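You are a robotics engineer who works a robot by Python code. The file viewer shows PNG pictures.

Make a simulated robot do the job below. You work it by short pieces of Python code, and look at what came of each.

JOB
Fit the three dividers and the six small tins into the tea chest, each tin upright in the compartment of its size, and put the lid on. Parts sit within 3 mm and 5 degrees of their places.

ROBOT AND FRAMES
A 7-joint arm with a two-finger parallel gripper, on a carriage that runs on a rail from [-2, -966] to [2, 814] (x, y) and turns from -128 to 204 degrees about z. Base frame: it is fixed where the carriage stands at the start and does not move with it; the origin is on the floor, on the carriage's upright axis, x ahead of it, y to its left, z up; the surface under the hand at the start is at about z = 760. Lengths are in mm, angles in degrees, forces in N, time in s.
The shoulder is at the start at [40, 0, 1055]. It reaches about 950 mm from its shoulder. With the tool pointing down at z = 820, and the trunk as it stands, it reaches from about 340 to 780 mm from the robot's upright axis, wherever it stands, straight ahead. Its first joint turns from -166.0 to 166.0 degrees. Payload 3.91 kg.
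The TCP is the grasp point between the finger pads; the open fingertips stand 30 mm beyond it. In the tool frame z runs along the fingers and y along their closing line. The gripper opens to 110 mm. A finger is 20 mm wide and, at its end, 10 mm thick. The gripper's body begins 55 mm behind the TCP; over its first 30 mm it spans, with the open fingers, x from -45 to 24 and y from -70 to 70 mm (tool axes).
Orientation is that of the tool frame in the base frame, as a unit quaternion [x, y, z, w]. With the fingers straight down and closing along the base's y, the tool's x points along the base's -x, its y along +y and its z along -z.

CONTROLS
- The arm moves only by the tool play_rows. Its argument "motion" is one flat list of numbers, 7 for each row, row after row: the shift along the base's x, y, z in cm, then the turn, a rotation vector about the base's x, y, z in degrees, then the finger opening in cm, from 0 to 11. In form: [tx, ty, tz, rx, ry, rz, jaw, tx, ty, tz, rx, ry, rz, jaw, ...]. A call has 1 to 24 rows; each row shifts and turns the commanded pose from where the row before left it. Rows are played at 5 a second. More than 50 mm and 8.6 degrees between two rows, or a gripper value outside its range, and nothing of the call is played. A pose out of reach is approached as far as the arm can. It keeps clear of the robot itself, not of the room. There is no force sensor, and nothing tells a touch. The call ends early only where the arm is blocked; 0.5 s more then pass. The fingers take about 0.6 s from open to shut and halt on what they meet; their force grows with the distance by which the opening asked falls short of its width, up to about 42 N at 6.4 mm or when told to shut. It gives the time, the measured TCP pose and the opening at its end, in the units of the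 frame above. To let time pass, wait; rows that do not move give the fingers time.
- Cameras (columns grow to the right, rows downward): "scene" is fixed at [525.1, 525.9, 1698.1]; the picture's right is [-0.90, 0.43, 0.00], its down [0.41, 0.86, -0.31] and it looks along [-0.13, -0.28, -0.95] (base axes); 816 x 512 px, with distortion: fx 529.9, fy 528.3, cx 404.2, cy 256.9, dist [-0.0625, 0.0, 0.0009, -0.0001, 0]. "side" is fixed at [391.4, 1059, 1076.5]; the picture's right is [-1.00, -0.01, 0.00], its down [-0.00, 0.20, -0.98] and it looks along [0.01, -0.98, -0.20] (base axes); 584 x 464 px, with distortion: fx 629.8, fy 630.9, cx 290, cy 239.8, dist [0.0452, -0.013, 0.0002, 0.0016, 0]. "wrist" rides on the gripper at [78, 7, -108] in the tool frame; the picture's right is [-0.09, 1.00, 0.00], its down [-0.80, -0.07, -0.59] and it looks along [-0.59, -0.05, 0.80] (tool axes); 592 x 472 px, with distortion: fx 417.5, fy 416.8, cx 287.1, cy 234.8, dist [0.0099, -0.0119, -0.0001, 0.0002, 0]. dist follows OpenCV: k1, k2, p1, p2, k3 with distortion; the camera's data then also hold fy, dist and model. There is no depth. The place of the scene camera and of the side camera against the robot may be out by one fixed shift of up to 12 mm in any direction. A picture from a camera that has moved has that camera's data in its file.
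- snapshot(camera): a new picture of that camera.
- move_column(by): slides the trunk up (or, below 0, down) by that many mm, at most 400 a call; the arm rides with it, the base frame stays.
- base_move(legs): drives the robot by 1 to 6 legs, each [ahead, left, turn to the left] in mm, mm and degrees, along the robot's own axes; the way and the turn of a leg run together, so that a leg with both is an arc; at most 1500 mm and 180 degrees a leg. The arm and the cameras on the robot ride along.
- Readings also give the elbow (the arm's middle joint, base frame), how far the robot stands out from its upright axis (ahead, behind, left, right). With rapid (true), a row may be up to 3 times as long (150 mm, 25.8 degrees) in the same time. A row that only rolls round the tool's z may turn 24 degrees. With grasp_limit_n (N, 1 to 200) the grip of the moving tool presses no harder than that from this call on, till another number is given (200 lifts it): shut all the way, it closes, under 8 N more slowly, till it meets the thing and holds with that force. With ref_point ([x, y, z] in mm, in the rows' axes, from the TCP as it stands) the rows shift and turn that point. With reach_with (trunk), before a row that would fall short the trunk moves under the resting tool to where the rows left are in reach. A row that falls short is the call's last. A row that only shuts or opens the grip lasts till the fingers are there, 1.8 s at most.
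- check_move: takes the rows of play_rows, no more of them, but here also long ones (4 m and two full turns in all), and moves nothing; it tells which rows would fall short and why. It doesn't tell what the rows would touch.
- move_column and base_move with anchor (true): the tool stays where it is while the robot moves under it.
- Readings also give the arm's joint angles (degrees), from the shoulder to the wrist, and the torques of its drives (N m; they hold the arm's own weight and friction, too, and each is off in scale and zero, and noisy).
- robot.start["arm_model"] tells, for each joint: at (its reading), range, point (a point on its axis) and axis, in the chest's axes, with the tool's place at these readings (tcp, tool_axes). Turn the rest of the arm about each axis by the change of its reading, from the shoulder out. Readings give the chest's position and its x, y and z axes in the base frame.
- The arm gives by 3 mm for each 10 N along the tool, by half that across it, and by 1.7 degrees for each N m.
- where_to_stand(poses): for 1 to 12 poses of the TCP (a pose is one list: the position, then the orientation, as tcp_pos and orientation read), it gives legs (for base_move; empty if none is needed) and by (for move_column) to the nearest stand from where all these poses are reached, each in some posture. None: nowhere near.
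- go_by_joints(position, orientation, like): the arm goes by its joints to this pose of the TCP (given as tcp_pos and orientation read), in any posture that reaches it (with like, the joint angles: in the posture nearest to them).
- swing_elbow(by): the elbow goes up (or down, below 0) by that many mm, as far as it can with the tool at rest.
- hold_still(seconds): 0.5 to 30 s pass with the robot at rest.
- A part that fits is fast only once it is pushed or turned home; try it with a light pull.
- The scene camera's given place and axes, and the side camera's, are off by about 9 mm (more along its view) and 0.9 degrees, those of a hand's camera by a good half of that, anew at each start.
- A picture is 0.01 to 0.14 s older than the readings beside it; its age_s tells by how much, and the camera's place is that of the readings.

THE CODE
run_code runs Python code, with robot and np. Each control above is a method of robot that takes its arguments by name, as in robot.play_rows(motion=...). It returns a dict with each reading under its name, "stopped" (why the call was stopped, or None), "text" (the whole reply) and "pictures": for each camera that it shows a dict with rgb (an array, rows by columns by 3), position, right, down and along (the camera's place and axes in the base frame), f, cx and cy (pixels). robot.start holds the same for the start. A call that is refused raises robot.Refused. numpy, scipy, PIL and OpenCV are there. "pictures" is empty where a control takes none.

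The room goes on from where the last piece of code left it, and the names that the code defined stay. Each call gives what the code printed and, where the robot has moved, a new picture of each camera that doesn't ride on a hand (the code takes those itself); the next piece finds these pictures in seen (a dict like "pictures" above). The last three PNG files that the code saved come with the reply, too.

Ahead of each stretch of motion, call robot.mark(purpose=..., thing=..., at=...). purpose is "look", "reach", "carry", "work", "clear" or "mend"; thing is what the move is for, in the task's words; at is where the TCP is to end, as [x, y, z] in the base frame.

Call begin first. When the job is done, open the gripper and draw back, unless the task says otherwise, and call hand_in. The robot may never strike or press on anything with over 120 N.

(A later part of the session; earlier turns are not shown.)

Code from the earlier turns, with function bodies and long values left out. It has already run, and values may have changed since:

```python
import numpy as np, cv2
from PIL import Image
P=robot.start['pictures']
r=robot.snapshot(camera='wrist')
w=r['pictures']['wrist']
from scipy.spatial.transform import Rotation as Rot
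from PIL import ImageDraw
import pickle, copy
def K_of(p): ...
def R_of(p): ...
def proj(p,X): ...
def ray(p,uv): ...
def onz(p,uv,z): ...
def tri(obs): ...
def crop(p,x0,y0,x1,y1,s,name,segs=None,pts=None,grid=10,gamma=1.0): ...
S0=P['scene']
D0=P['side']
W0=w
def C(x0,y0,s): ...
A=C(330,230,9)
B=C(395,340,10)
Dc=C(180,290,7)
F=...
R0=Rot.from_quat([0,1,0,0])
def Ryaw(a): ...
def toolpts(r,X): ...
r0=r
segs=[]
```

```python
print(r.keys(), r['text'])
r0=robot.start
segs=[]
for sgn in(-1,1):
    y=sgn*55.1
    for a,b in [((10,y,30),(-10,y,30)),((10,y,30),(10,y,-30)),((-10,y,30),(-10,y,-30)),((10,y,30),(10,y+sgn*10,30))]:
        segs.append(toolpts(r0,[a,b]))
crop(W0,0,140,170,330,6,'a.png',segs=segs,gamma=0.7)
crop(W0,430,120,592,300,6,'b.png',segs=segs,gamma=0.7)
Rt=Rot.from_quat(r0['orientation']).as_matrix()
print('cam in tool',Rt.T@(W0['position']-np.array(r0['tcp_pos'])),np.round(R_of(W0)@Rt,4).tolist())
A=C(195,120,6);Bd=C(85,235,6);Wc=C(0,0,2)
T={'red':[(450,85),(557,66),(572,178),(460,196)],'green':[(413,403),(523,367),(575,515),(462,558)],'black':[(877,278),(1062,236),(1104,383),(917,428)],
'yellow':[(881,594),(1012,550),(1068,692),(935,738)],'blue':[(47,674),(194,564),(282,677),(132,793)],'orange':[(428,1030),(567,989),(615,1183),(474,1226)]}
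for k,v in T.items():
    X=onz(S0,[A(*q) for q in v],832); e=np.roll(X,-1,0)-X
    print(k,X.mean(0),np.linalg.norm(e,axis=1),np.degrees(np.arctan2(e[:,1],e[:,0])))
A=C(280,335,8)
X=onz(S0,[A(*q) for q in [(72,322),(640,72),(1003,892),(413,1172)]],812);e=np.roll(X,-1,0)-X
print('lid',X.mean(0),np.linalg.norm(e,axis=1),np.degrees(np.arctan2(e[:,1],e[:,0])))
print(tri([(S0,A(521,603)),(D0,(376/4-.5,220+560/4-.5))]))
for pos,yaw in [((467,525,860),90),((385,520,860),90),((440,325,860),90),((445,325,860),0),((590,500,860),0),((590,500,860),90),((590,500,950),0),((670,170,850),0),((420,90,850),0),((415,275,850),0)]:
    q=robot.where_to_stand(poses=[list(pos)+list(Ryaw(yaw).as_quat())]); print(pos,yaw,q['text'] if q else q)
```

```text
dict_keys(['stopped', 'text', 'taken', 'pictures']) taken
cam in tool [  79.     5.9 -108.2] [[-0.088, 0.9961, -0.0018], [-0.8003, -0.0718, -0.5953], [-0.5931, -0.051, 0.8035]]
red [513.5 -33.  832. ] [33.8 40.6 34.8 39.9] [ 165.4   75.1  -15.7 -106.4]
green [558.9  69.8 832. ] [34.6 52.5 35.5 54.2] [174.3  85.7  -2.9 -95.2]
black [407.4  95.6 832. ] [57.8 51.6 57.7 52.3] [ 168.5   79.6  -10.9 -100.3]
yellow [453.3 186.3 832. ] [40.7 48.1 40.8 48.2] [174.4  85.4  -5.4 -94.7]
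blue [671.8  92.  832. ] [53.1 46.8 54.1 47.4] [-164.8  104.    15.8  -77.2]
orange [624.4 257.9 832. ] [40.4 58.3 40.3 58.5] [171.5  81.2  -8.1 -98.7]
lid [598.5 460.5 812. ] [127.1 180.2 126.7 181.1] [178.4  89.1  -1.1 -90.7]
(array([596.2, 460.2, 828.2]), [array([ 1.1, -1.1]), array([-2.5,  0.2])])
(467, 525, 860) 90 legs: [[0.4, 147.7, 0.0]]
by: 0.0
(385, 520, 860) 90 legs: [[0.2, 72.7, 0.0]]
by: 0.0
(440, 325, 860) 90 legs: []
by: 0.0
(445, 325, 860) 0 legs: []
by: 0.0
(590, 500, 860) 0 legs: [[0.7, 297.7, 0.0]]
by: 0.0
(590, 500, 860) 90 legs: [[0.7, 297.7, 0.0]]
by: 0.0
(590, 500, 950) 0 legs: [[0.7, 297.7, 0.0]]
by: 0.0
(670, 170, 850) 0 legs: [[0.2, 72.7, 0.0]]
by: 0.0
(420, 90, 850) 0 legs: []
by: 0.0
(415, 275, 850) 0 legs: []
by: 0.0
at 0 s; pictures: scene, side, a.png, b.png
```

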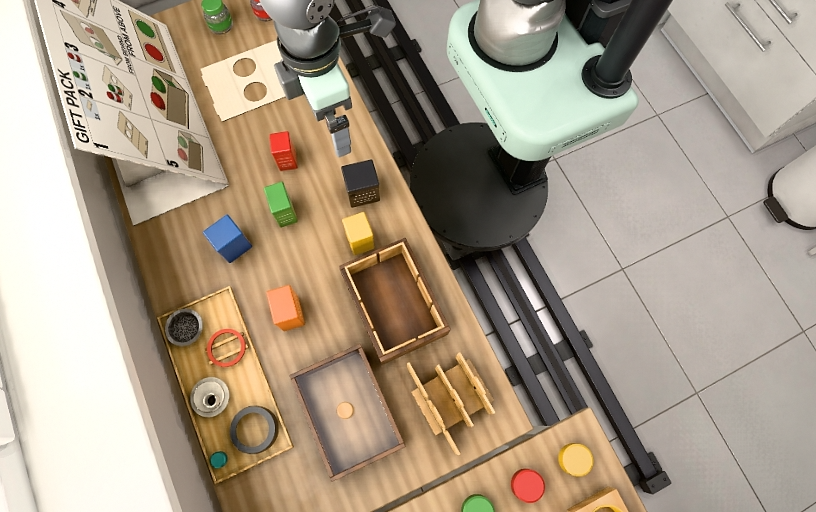

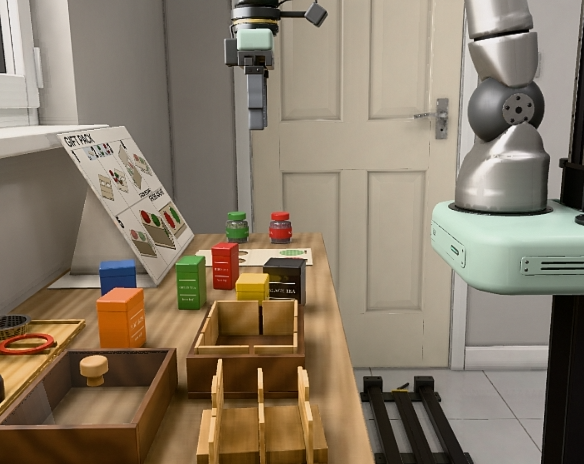

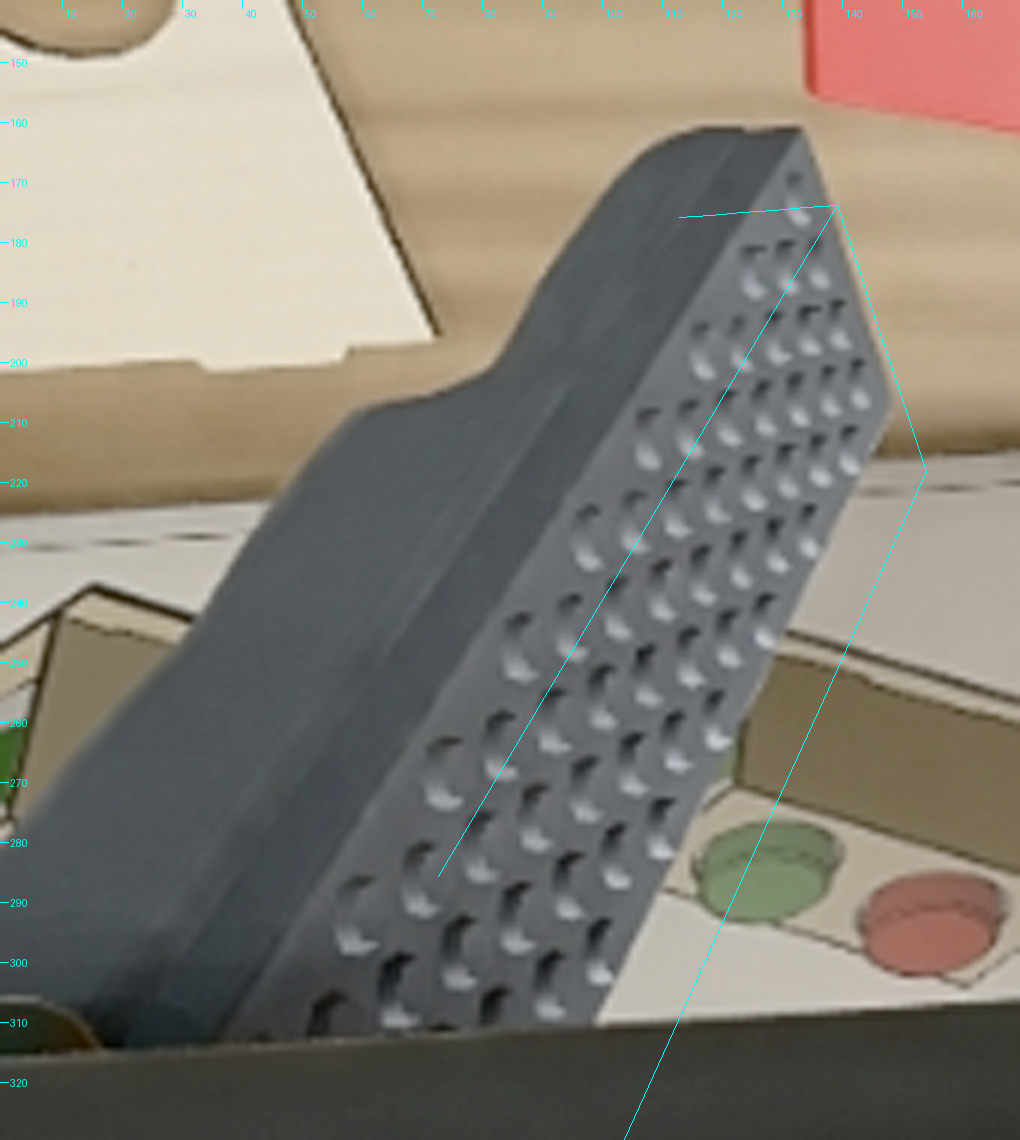

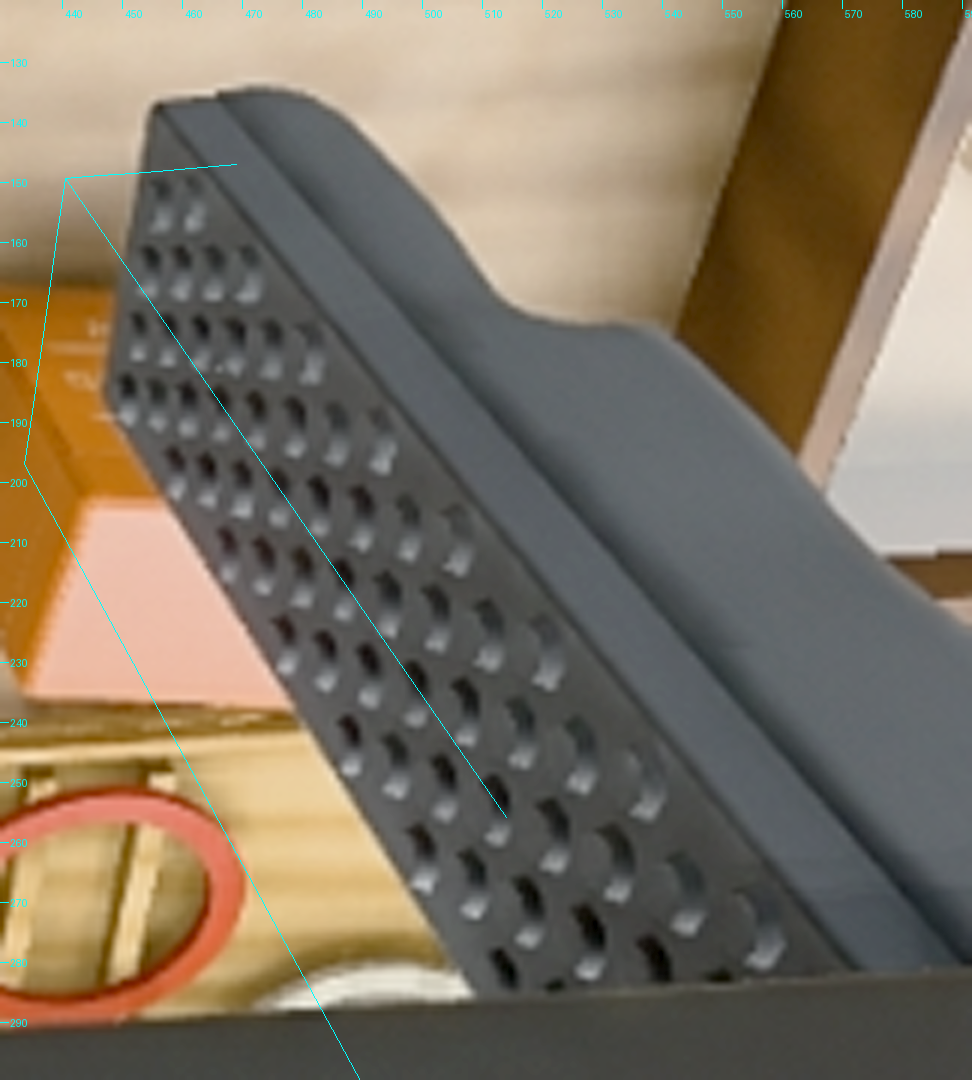

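```python
LOG=[]; VIEWS={}
VIEWS['W0']=dict(p=W0,r={k:v for k,v in robot.start.items() if k not in('pictures','arm_model')})
def show(r):
    print({k:r[k] for k in('time_s','tcp_pos','orientation','opening','stopped','joint angles','joint torques') if k in r})
def snap(name,r,save=None):
    p=robot.snapshot(camera='wrist')['pictures']['wrist']
    VIEWS[name]=dict(p=p,r={k:v for k,v in r.items() if k!='pictures'})
    Rt=Rot.from_quat(r['orientation']).as_matrix()
    print(name,'cam in tool',np.round(Rt.T@(p['position']-np.array(r['tcp_pos'])),2).tolist())
    if save: Image.fromarray(cv2.resize(p['rgb'],None,fx=2,fy=2,interpolation=cv2.INTER_CUBIC)).save(save)
    return p
robot.mark(purpose='reach',thing='long divider',at=[467,525,852])
r=robot.base_move(legs=[[0,210,0]])
print(r['text'])
W1=snap('W1',r,'a.png')
print({k:v for k,v in W1.items() if k!='rgb'})
```

```text
time_s: 1.8
tcp_pos: [434.2, 318.5, 1066.5]
orientation: [0.0, 1.0, 0.0, -0.001]
opening: 110.2
joint angles: [-2.7, 7.2, 13.9, 114.7, -2.0, 58.3, 17.5]
joint torques: [-0.73, -12.98, 0.3, -7.12, 0.04, -0.06, -0.08]
elbow: [123.8, 223.0, 1425.5]
trunk travel left (down, up): [-500.0, 90.0]
robot x, y, heading: [0.4, 206.5, -0.3]
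stands out: [487.0, 209.0, 816.0, 1384.0]
chest position: [-0.6, 208.6, 1055.6]
chest axes: [[1.0, 0.0001, 0.0003], [-0.0001, 1.0, -0.0002], [-0.0003, 0.0002, 1.0]]
W1 cam in tool [78.22, 6.1, -108.14]
{'position': array([ 356.2,  324.6, 1174.8]), 'right': array([ 0.1,  1. , -0. ]), 'down': array([ 0.8, -0.1,  0.6]), 'along': array([ 0.6, -0.1, -0.8]), 'f': 417.5, 'cx': 287.1, 'cy': 234.8, 'fy': 416.8, 'dist': array([ 0., -0., -0.,  0.,  0.]), 'model': 'radial', 'age_s': 0.1}
at 2 s; pictures: scene, side, a.png
```

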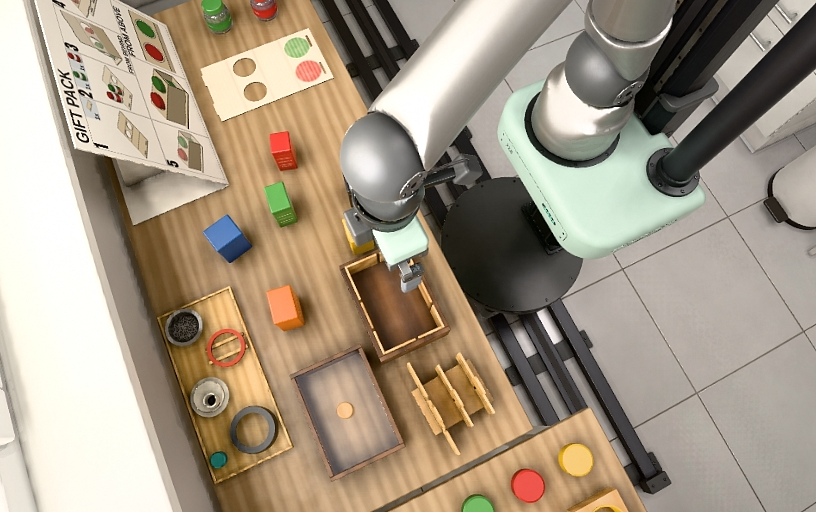

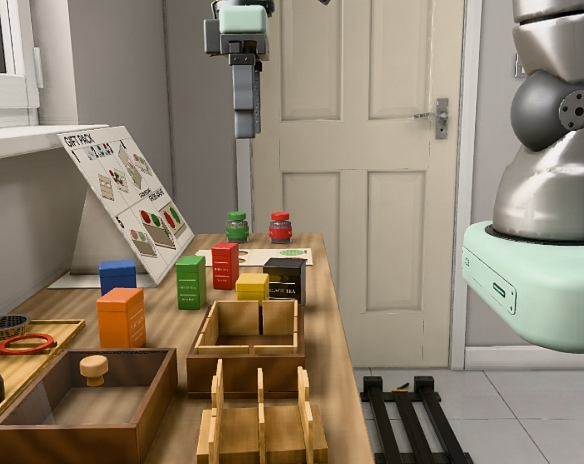

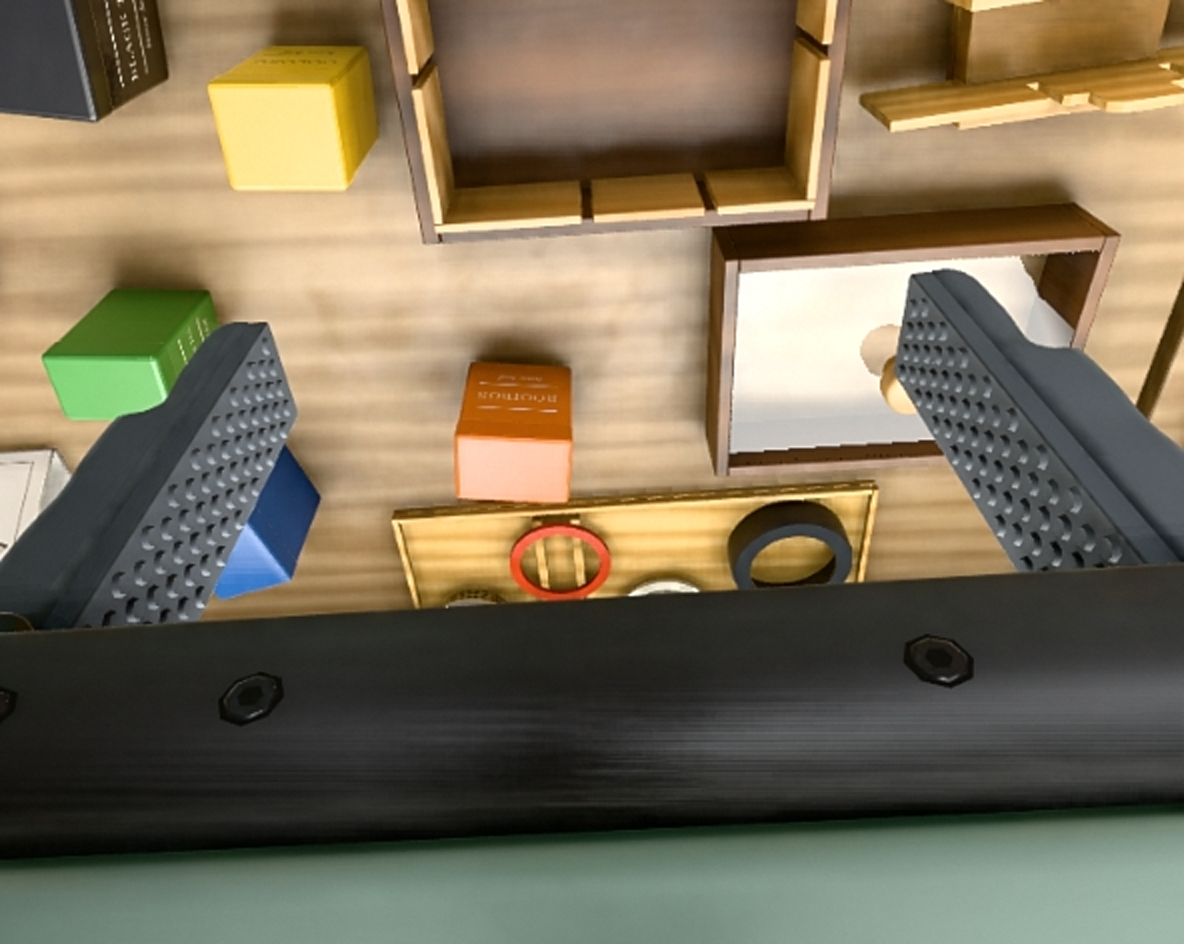

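```python
np.set_printoptions(precision=2,suppress=True,linewidth=170)
STAT={'s0':dict(seen)} if False else {}
STAT['st0']=(S0,D0); STAT['st1']=(seen['scene'],seen['side'])
CMD=dict(p=np.array([434.4,318.3,1066.4]),R=Ryaw(0),j=110.)
from scipy.spatial.transform import Slerp
from scipy.interpolate import PchipInterpolator
def plan(wps,v=170.,wmax=38.,nmin=2,ease=True,rnd=0.):
    # wps: list of (pos, yaw or Rotation, jaw mm); smooth timing along the polyline, corners rounded by rnd mm
    ps=[CMD['p']]+[np.array(w[0],float) for w in wps]
    Rs=[CMD['R']]+[(w[1] if isinstance(w[1],Rot) else Ryaw(w[1])) for w in wps]
    js=[CMD['j']]+[w[2] for w in wps]
    d=[max(np.linalg.norm(ps[i+1]-ps[i])/v,np.degrees((Rs[i+1]*Rs[i].inv()).magnitude())/wmax,1e-3) for i in range(len(wps))]
    t=np.r_[0,np.cumsum(d)]; Tt=t[-1]
    ramp=min(0.4,Tt) if ease else 0.
    n=max(nmin,int(np.ceil((Tt+ramp)/0.2)))
    tt=np.linspace(0,1,400); vv=np.ones(400)
    if ease:
        f=ramp/(Tt+ramp); vv=np.minimum(1,np.minimum(tt,1-tt)/f+1e-3)
    ss=np.cumsum(vv); ss=(ss-ss[0])/(ss[-1]-ss[0])
    s=np.interp(np.arange(1,n+1)/n,tt,ss)*Tt; s[-1]=Tt
    sl=Slerp(t,Rot.concatenate(Rs)); ps=np.array(ps)
    pos=lambda x:np.array([np.interp(x,t,ps[:,k]) for k in range(3)])
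    out=[]
    for x in s:
        h=min(rnd/v,x,Tt-x)
        p=np.mean([pos(x+u) for u in np.linspace(-h,h,15)],0)
        out.append((p,sl(min(x,Tt)),float(np.interp(x,t,js))))
    return out
def rows_of(poses):
    p,R=CMD['p'],CMD['R']; rows=[]
    for q,Q,j in poses:
        rows.append(list((q-p)/10)+list(np.degrees((Q*R.inv()).as_rotvec()))+[min(11,max(0,j/10))]); p,R=q,Q
    return rows
def play(poses,**kw):
    r=None
    while poses:
        part,poses=poses[:24],poses[24:]
        rows=rows_of(part)
        r=robot.play_rows(motion=[float(x) for row in rows for x in row],**kw)
        CMD.update(p=part[-1][0],R=part[-1][1],j=part[-1][2])
        LOG.append((copy.deepcopy(CMD),{k:v for k,v in r.items() if k!='pictures'}))
        if r['stopped']: print('STOPPED',r['stopped'],r['text']); break
    e=np.array(r['tcp_pos'])-CMD['p']; er=np.degrees((Rot.from_quat(r['orientation'])*CMD['R'].inv()).as_rotvec())
    print('t',r['time_s'],'tcp',r['tcp_pos'],'err',e,'rot err',er,'open',r['opening'],'q',r['joint angles'],'tq',r['joint torques'])
    return r
def go(wps,v=170.,wmax=38.,nmin=2,ease=True,rnd=0.,**kw): return play(plan(wps,v,wmax,nmin,ease,rnd),**kw)
def check(wps,**k):
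    rows=rows_of(plan(wps,**k))[:24]; print(robot.check_move(motion=[float(x) for row in rows for x in row])['text'])
check([((442,345,990),55,90),((460,440,935),90,60),((467,525,900),87,25)])
r=go([((442,345,990),55,90)])
W2=snap('W2',r,'a.png')
STAT['st2']=(robot.snapshot(camera='scene')['pictures']['scene'],robot.snapshot(camera='side')['pictures']['side'])
r=go([((458,430,935),88,70)])
W3=snap('W3',r,'b.png')
```

```text
every row is in reach
t 4.5 tcp [442.3, 344.0, 988.9] err [ 0.3 -1.  -1.1] rot err [0.2  0.11 0.18] open 90.1 q [-0.3, 16.0, 20.8, 117.9, -7.3, 47.3, -29.8] tq [-0.79, -14.47, 1.28, -6.06, 0.01, -0.04, -0.09]
W2 cam in tool [77.28, 7.41, -109.72]
t 6.8 tcp [459.7, 430.9, 934.5] err [ 1.7  0.9 -0.5] rot err [-0.24 -0.08  0.22] open 70.2 q [-6.9, 28.7, 26.1, 110.9, -17.8, 44.4, -45.0] tq [-0.72, -18.7, 2.18, -6.01, 0.01, -0.01, -0.12]
W3 cam in tool [77.21, 6.96, -107.99]
at 7 s; pictures: scene, side, a.png, b.png
```

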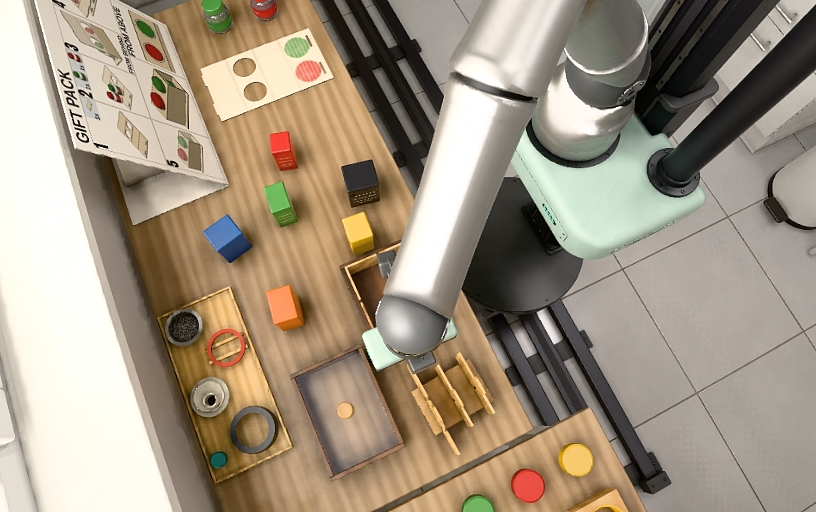

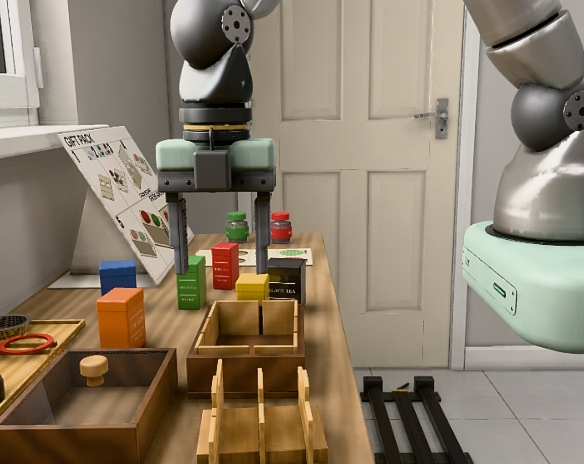

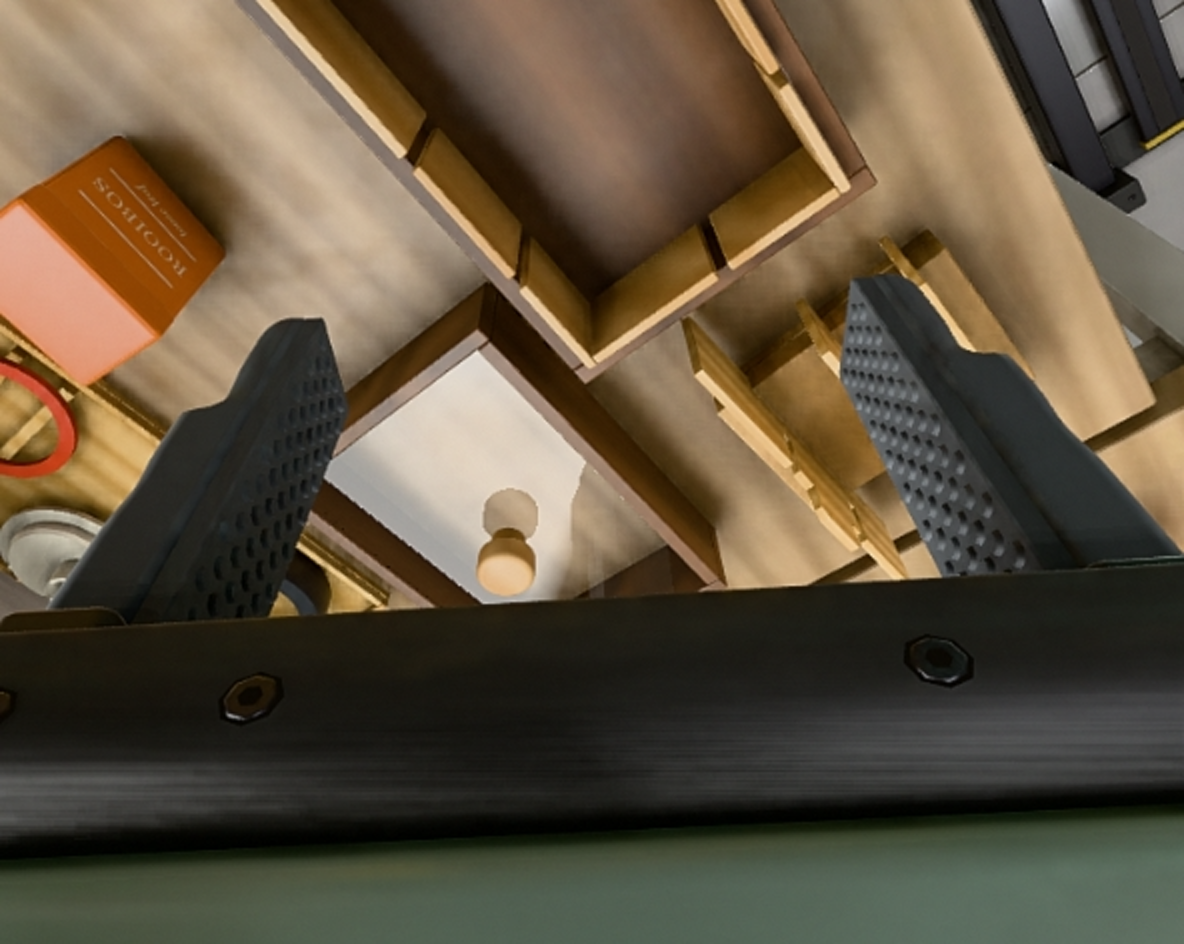

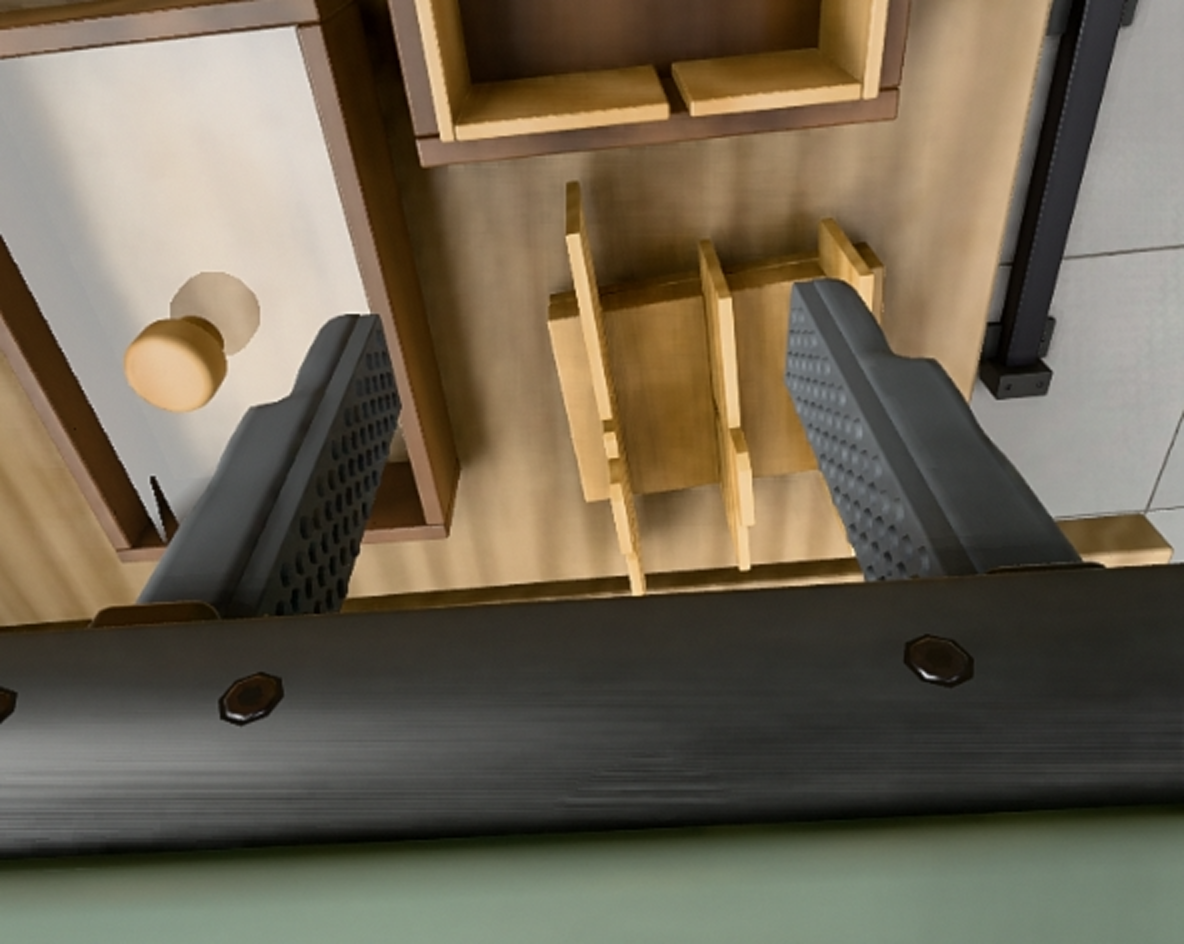

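```python
STAT['st3']=(seen['scene'],seen['side'])
crop(W1,420,0,592,80,8,'a.png')
crop(W2,330,110,480,295,7,'b.png')
crop(W3,260,80,450,305,6,'c.png')
for n,v in VIEWS.items(): print(n,v['p']['position'],v['r']['chest position'],v['r']['chest axes'])
```

```text
W0 [ 356.3  116.8 1173.8] [-0.5, 0.8, 1054.7] [[1.0, 0.0, 0.0], [0.0, 1.0, 0.0], [0.0, 0.0, 1.0]]
W1 [ 356.2  324.6 1174.8] [-0.6, 208.6, 1055.6] [[1.0, 0.0001, 0.0003], [-0.0001, 1.0, -0.0002], [-0.0003, 0.0002, 1.0]]
W2 [ 392.3  284.4 1098.5] [-0.1, 209.8, 1055.1] [[1.0, 0.0001, 0.0], [-0.0001, 1.0, 0.0], [0.0, 0.0, 1.0]]
W3 [ 450.2  354.4 1042.8] [-0.1, 209.7, 1055.1] [[1.0, 0.0001, 0.0], [-0.0001, 1.0, 0.0], [0.0, 0.0, 1.0]]
at 7 s; pictures: a.png, b.png, c.png
```

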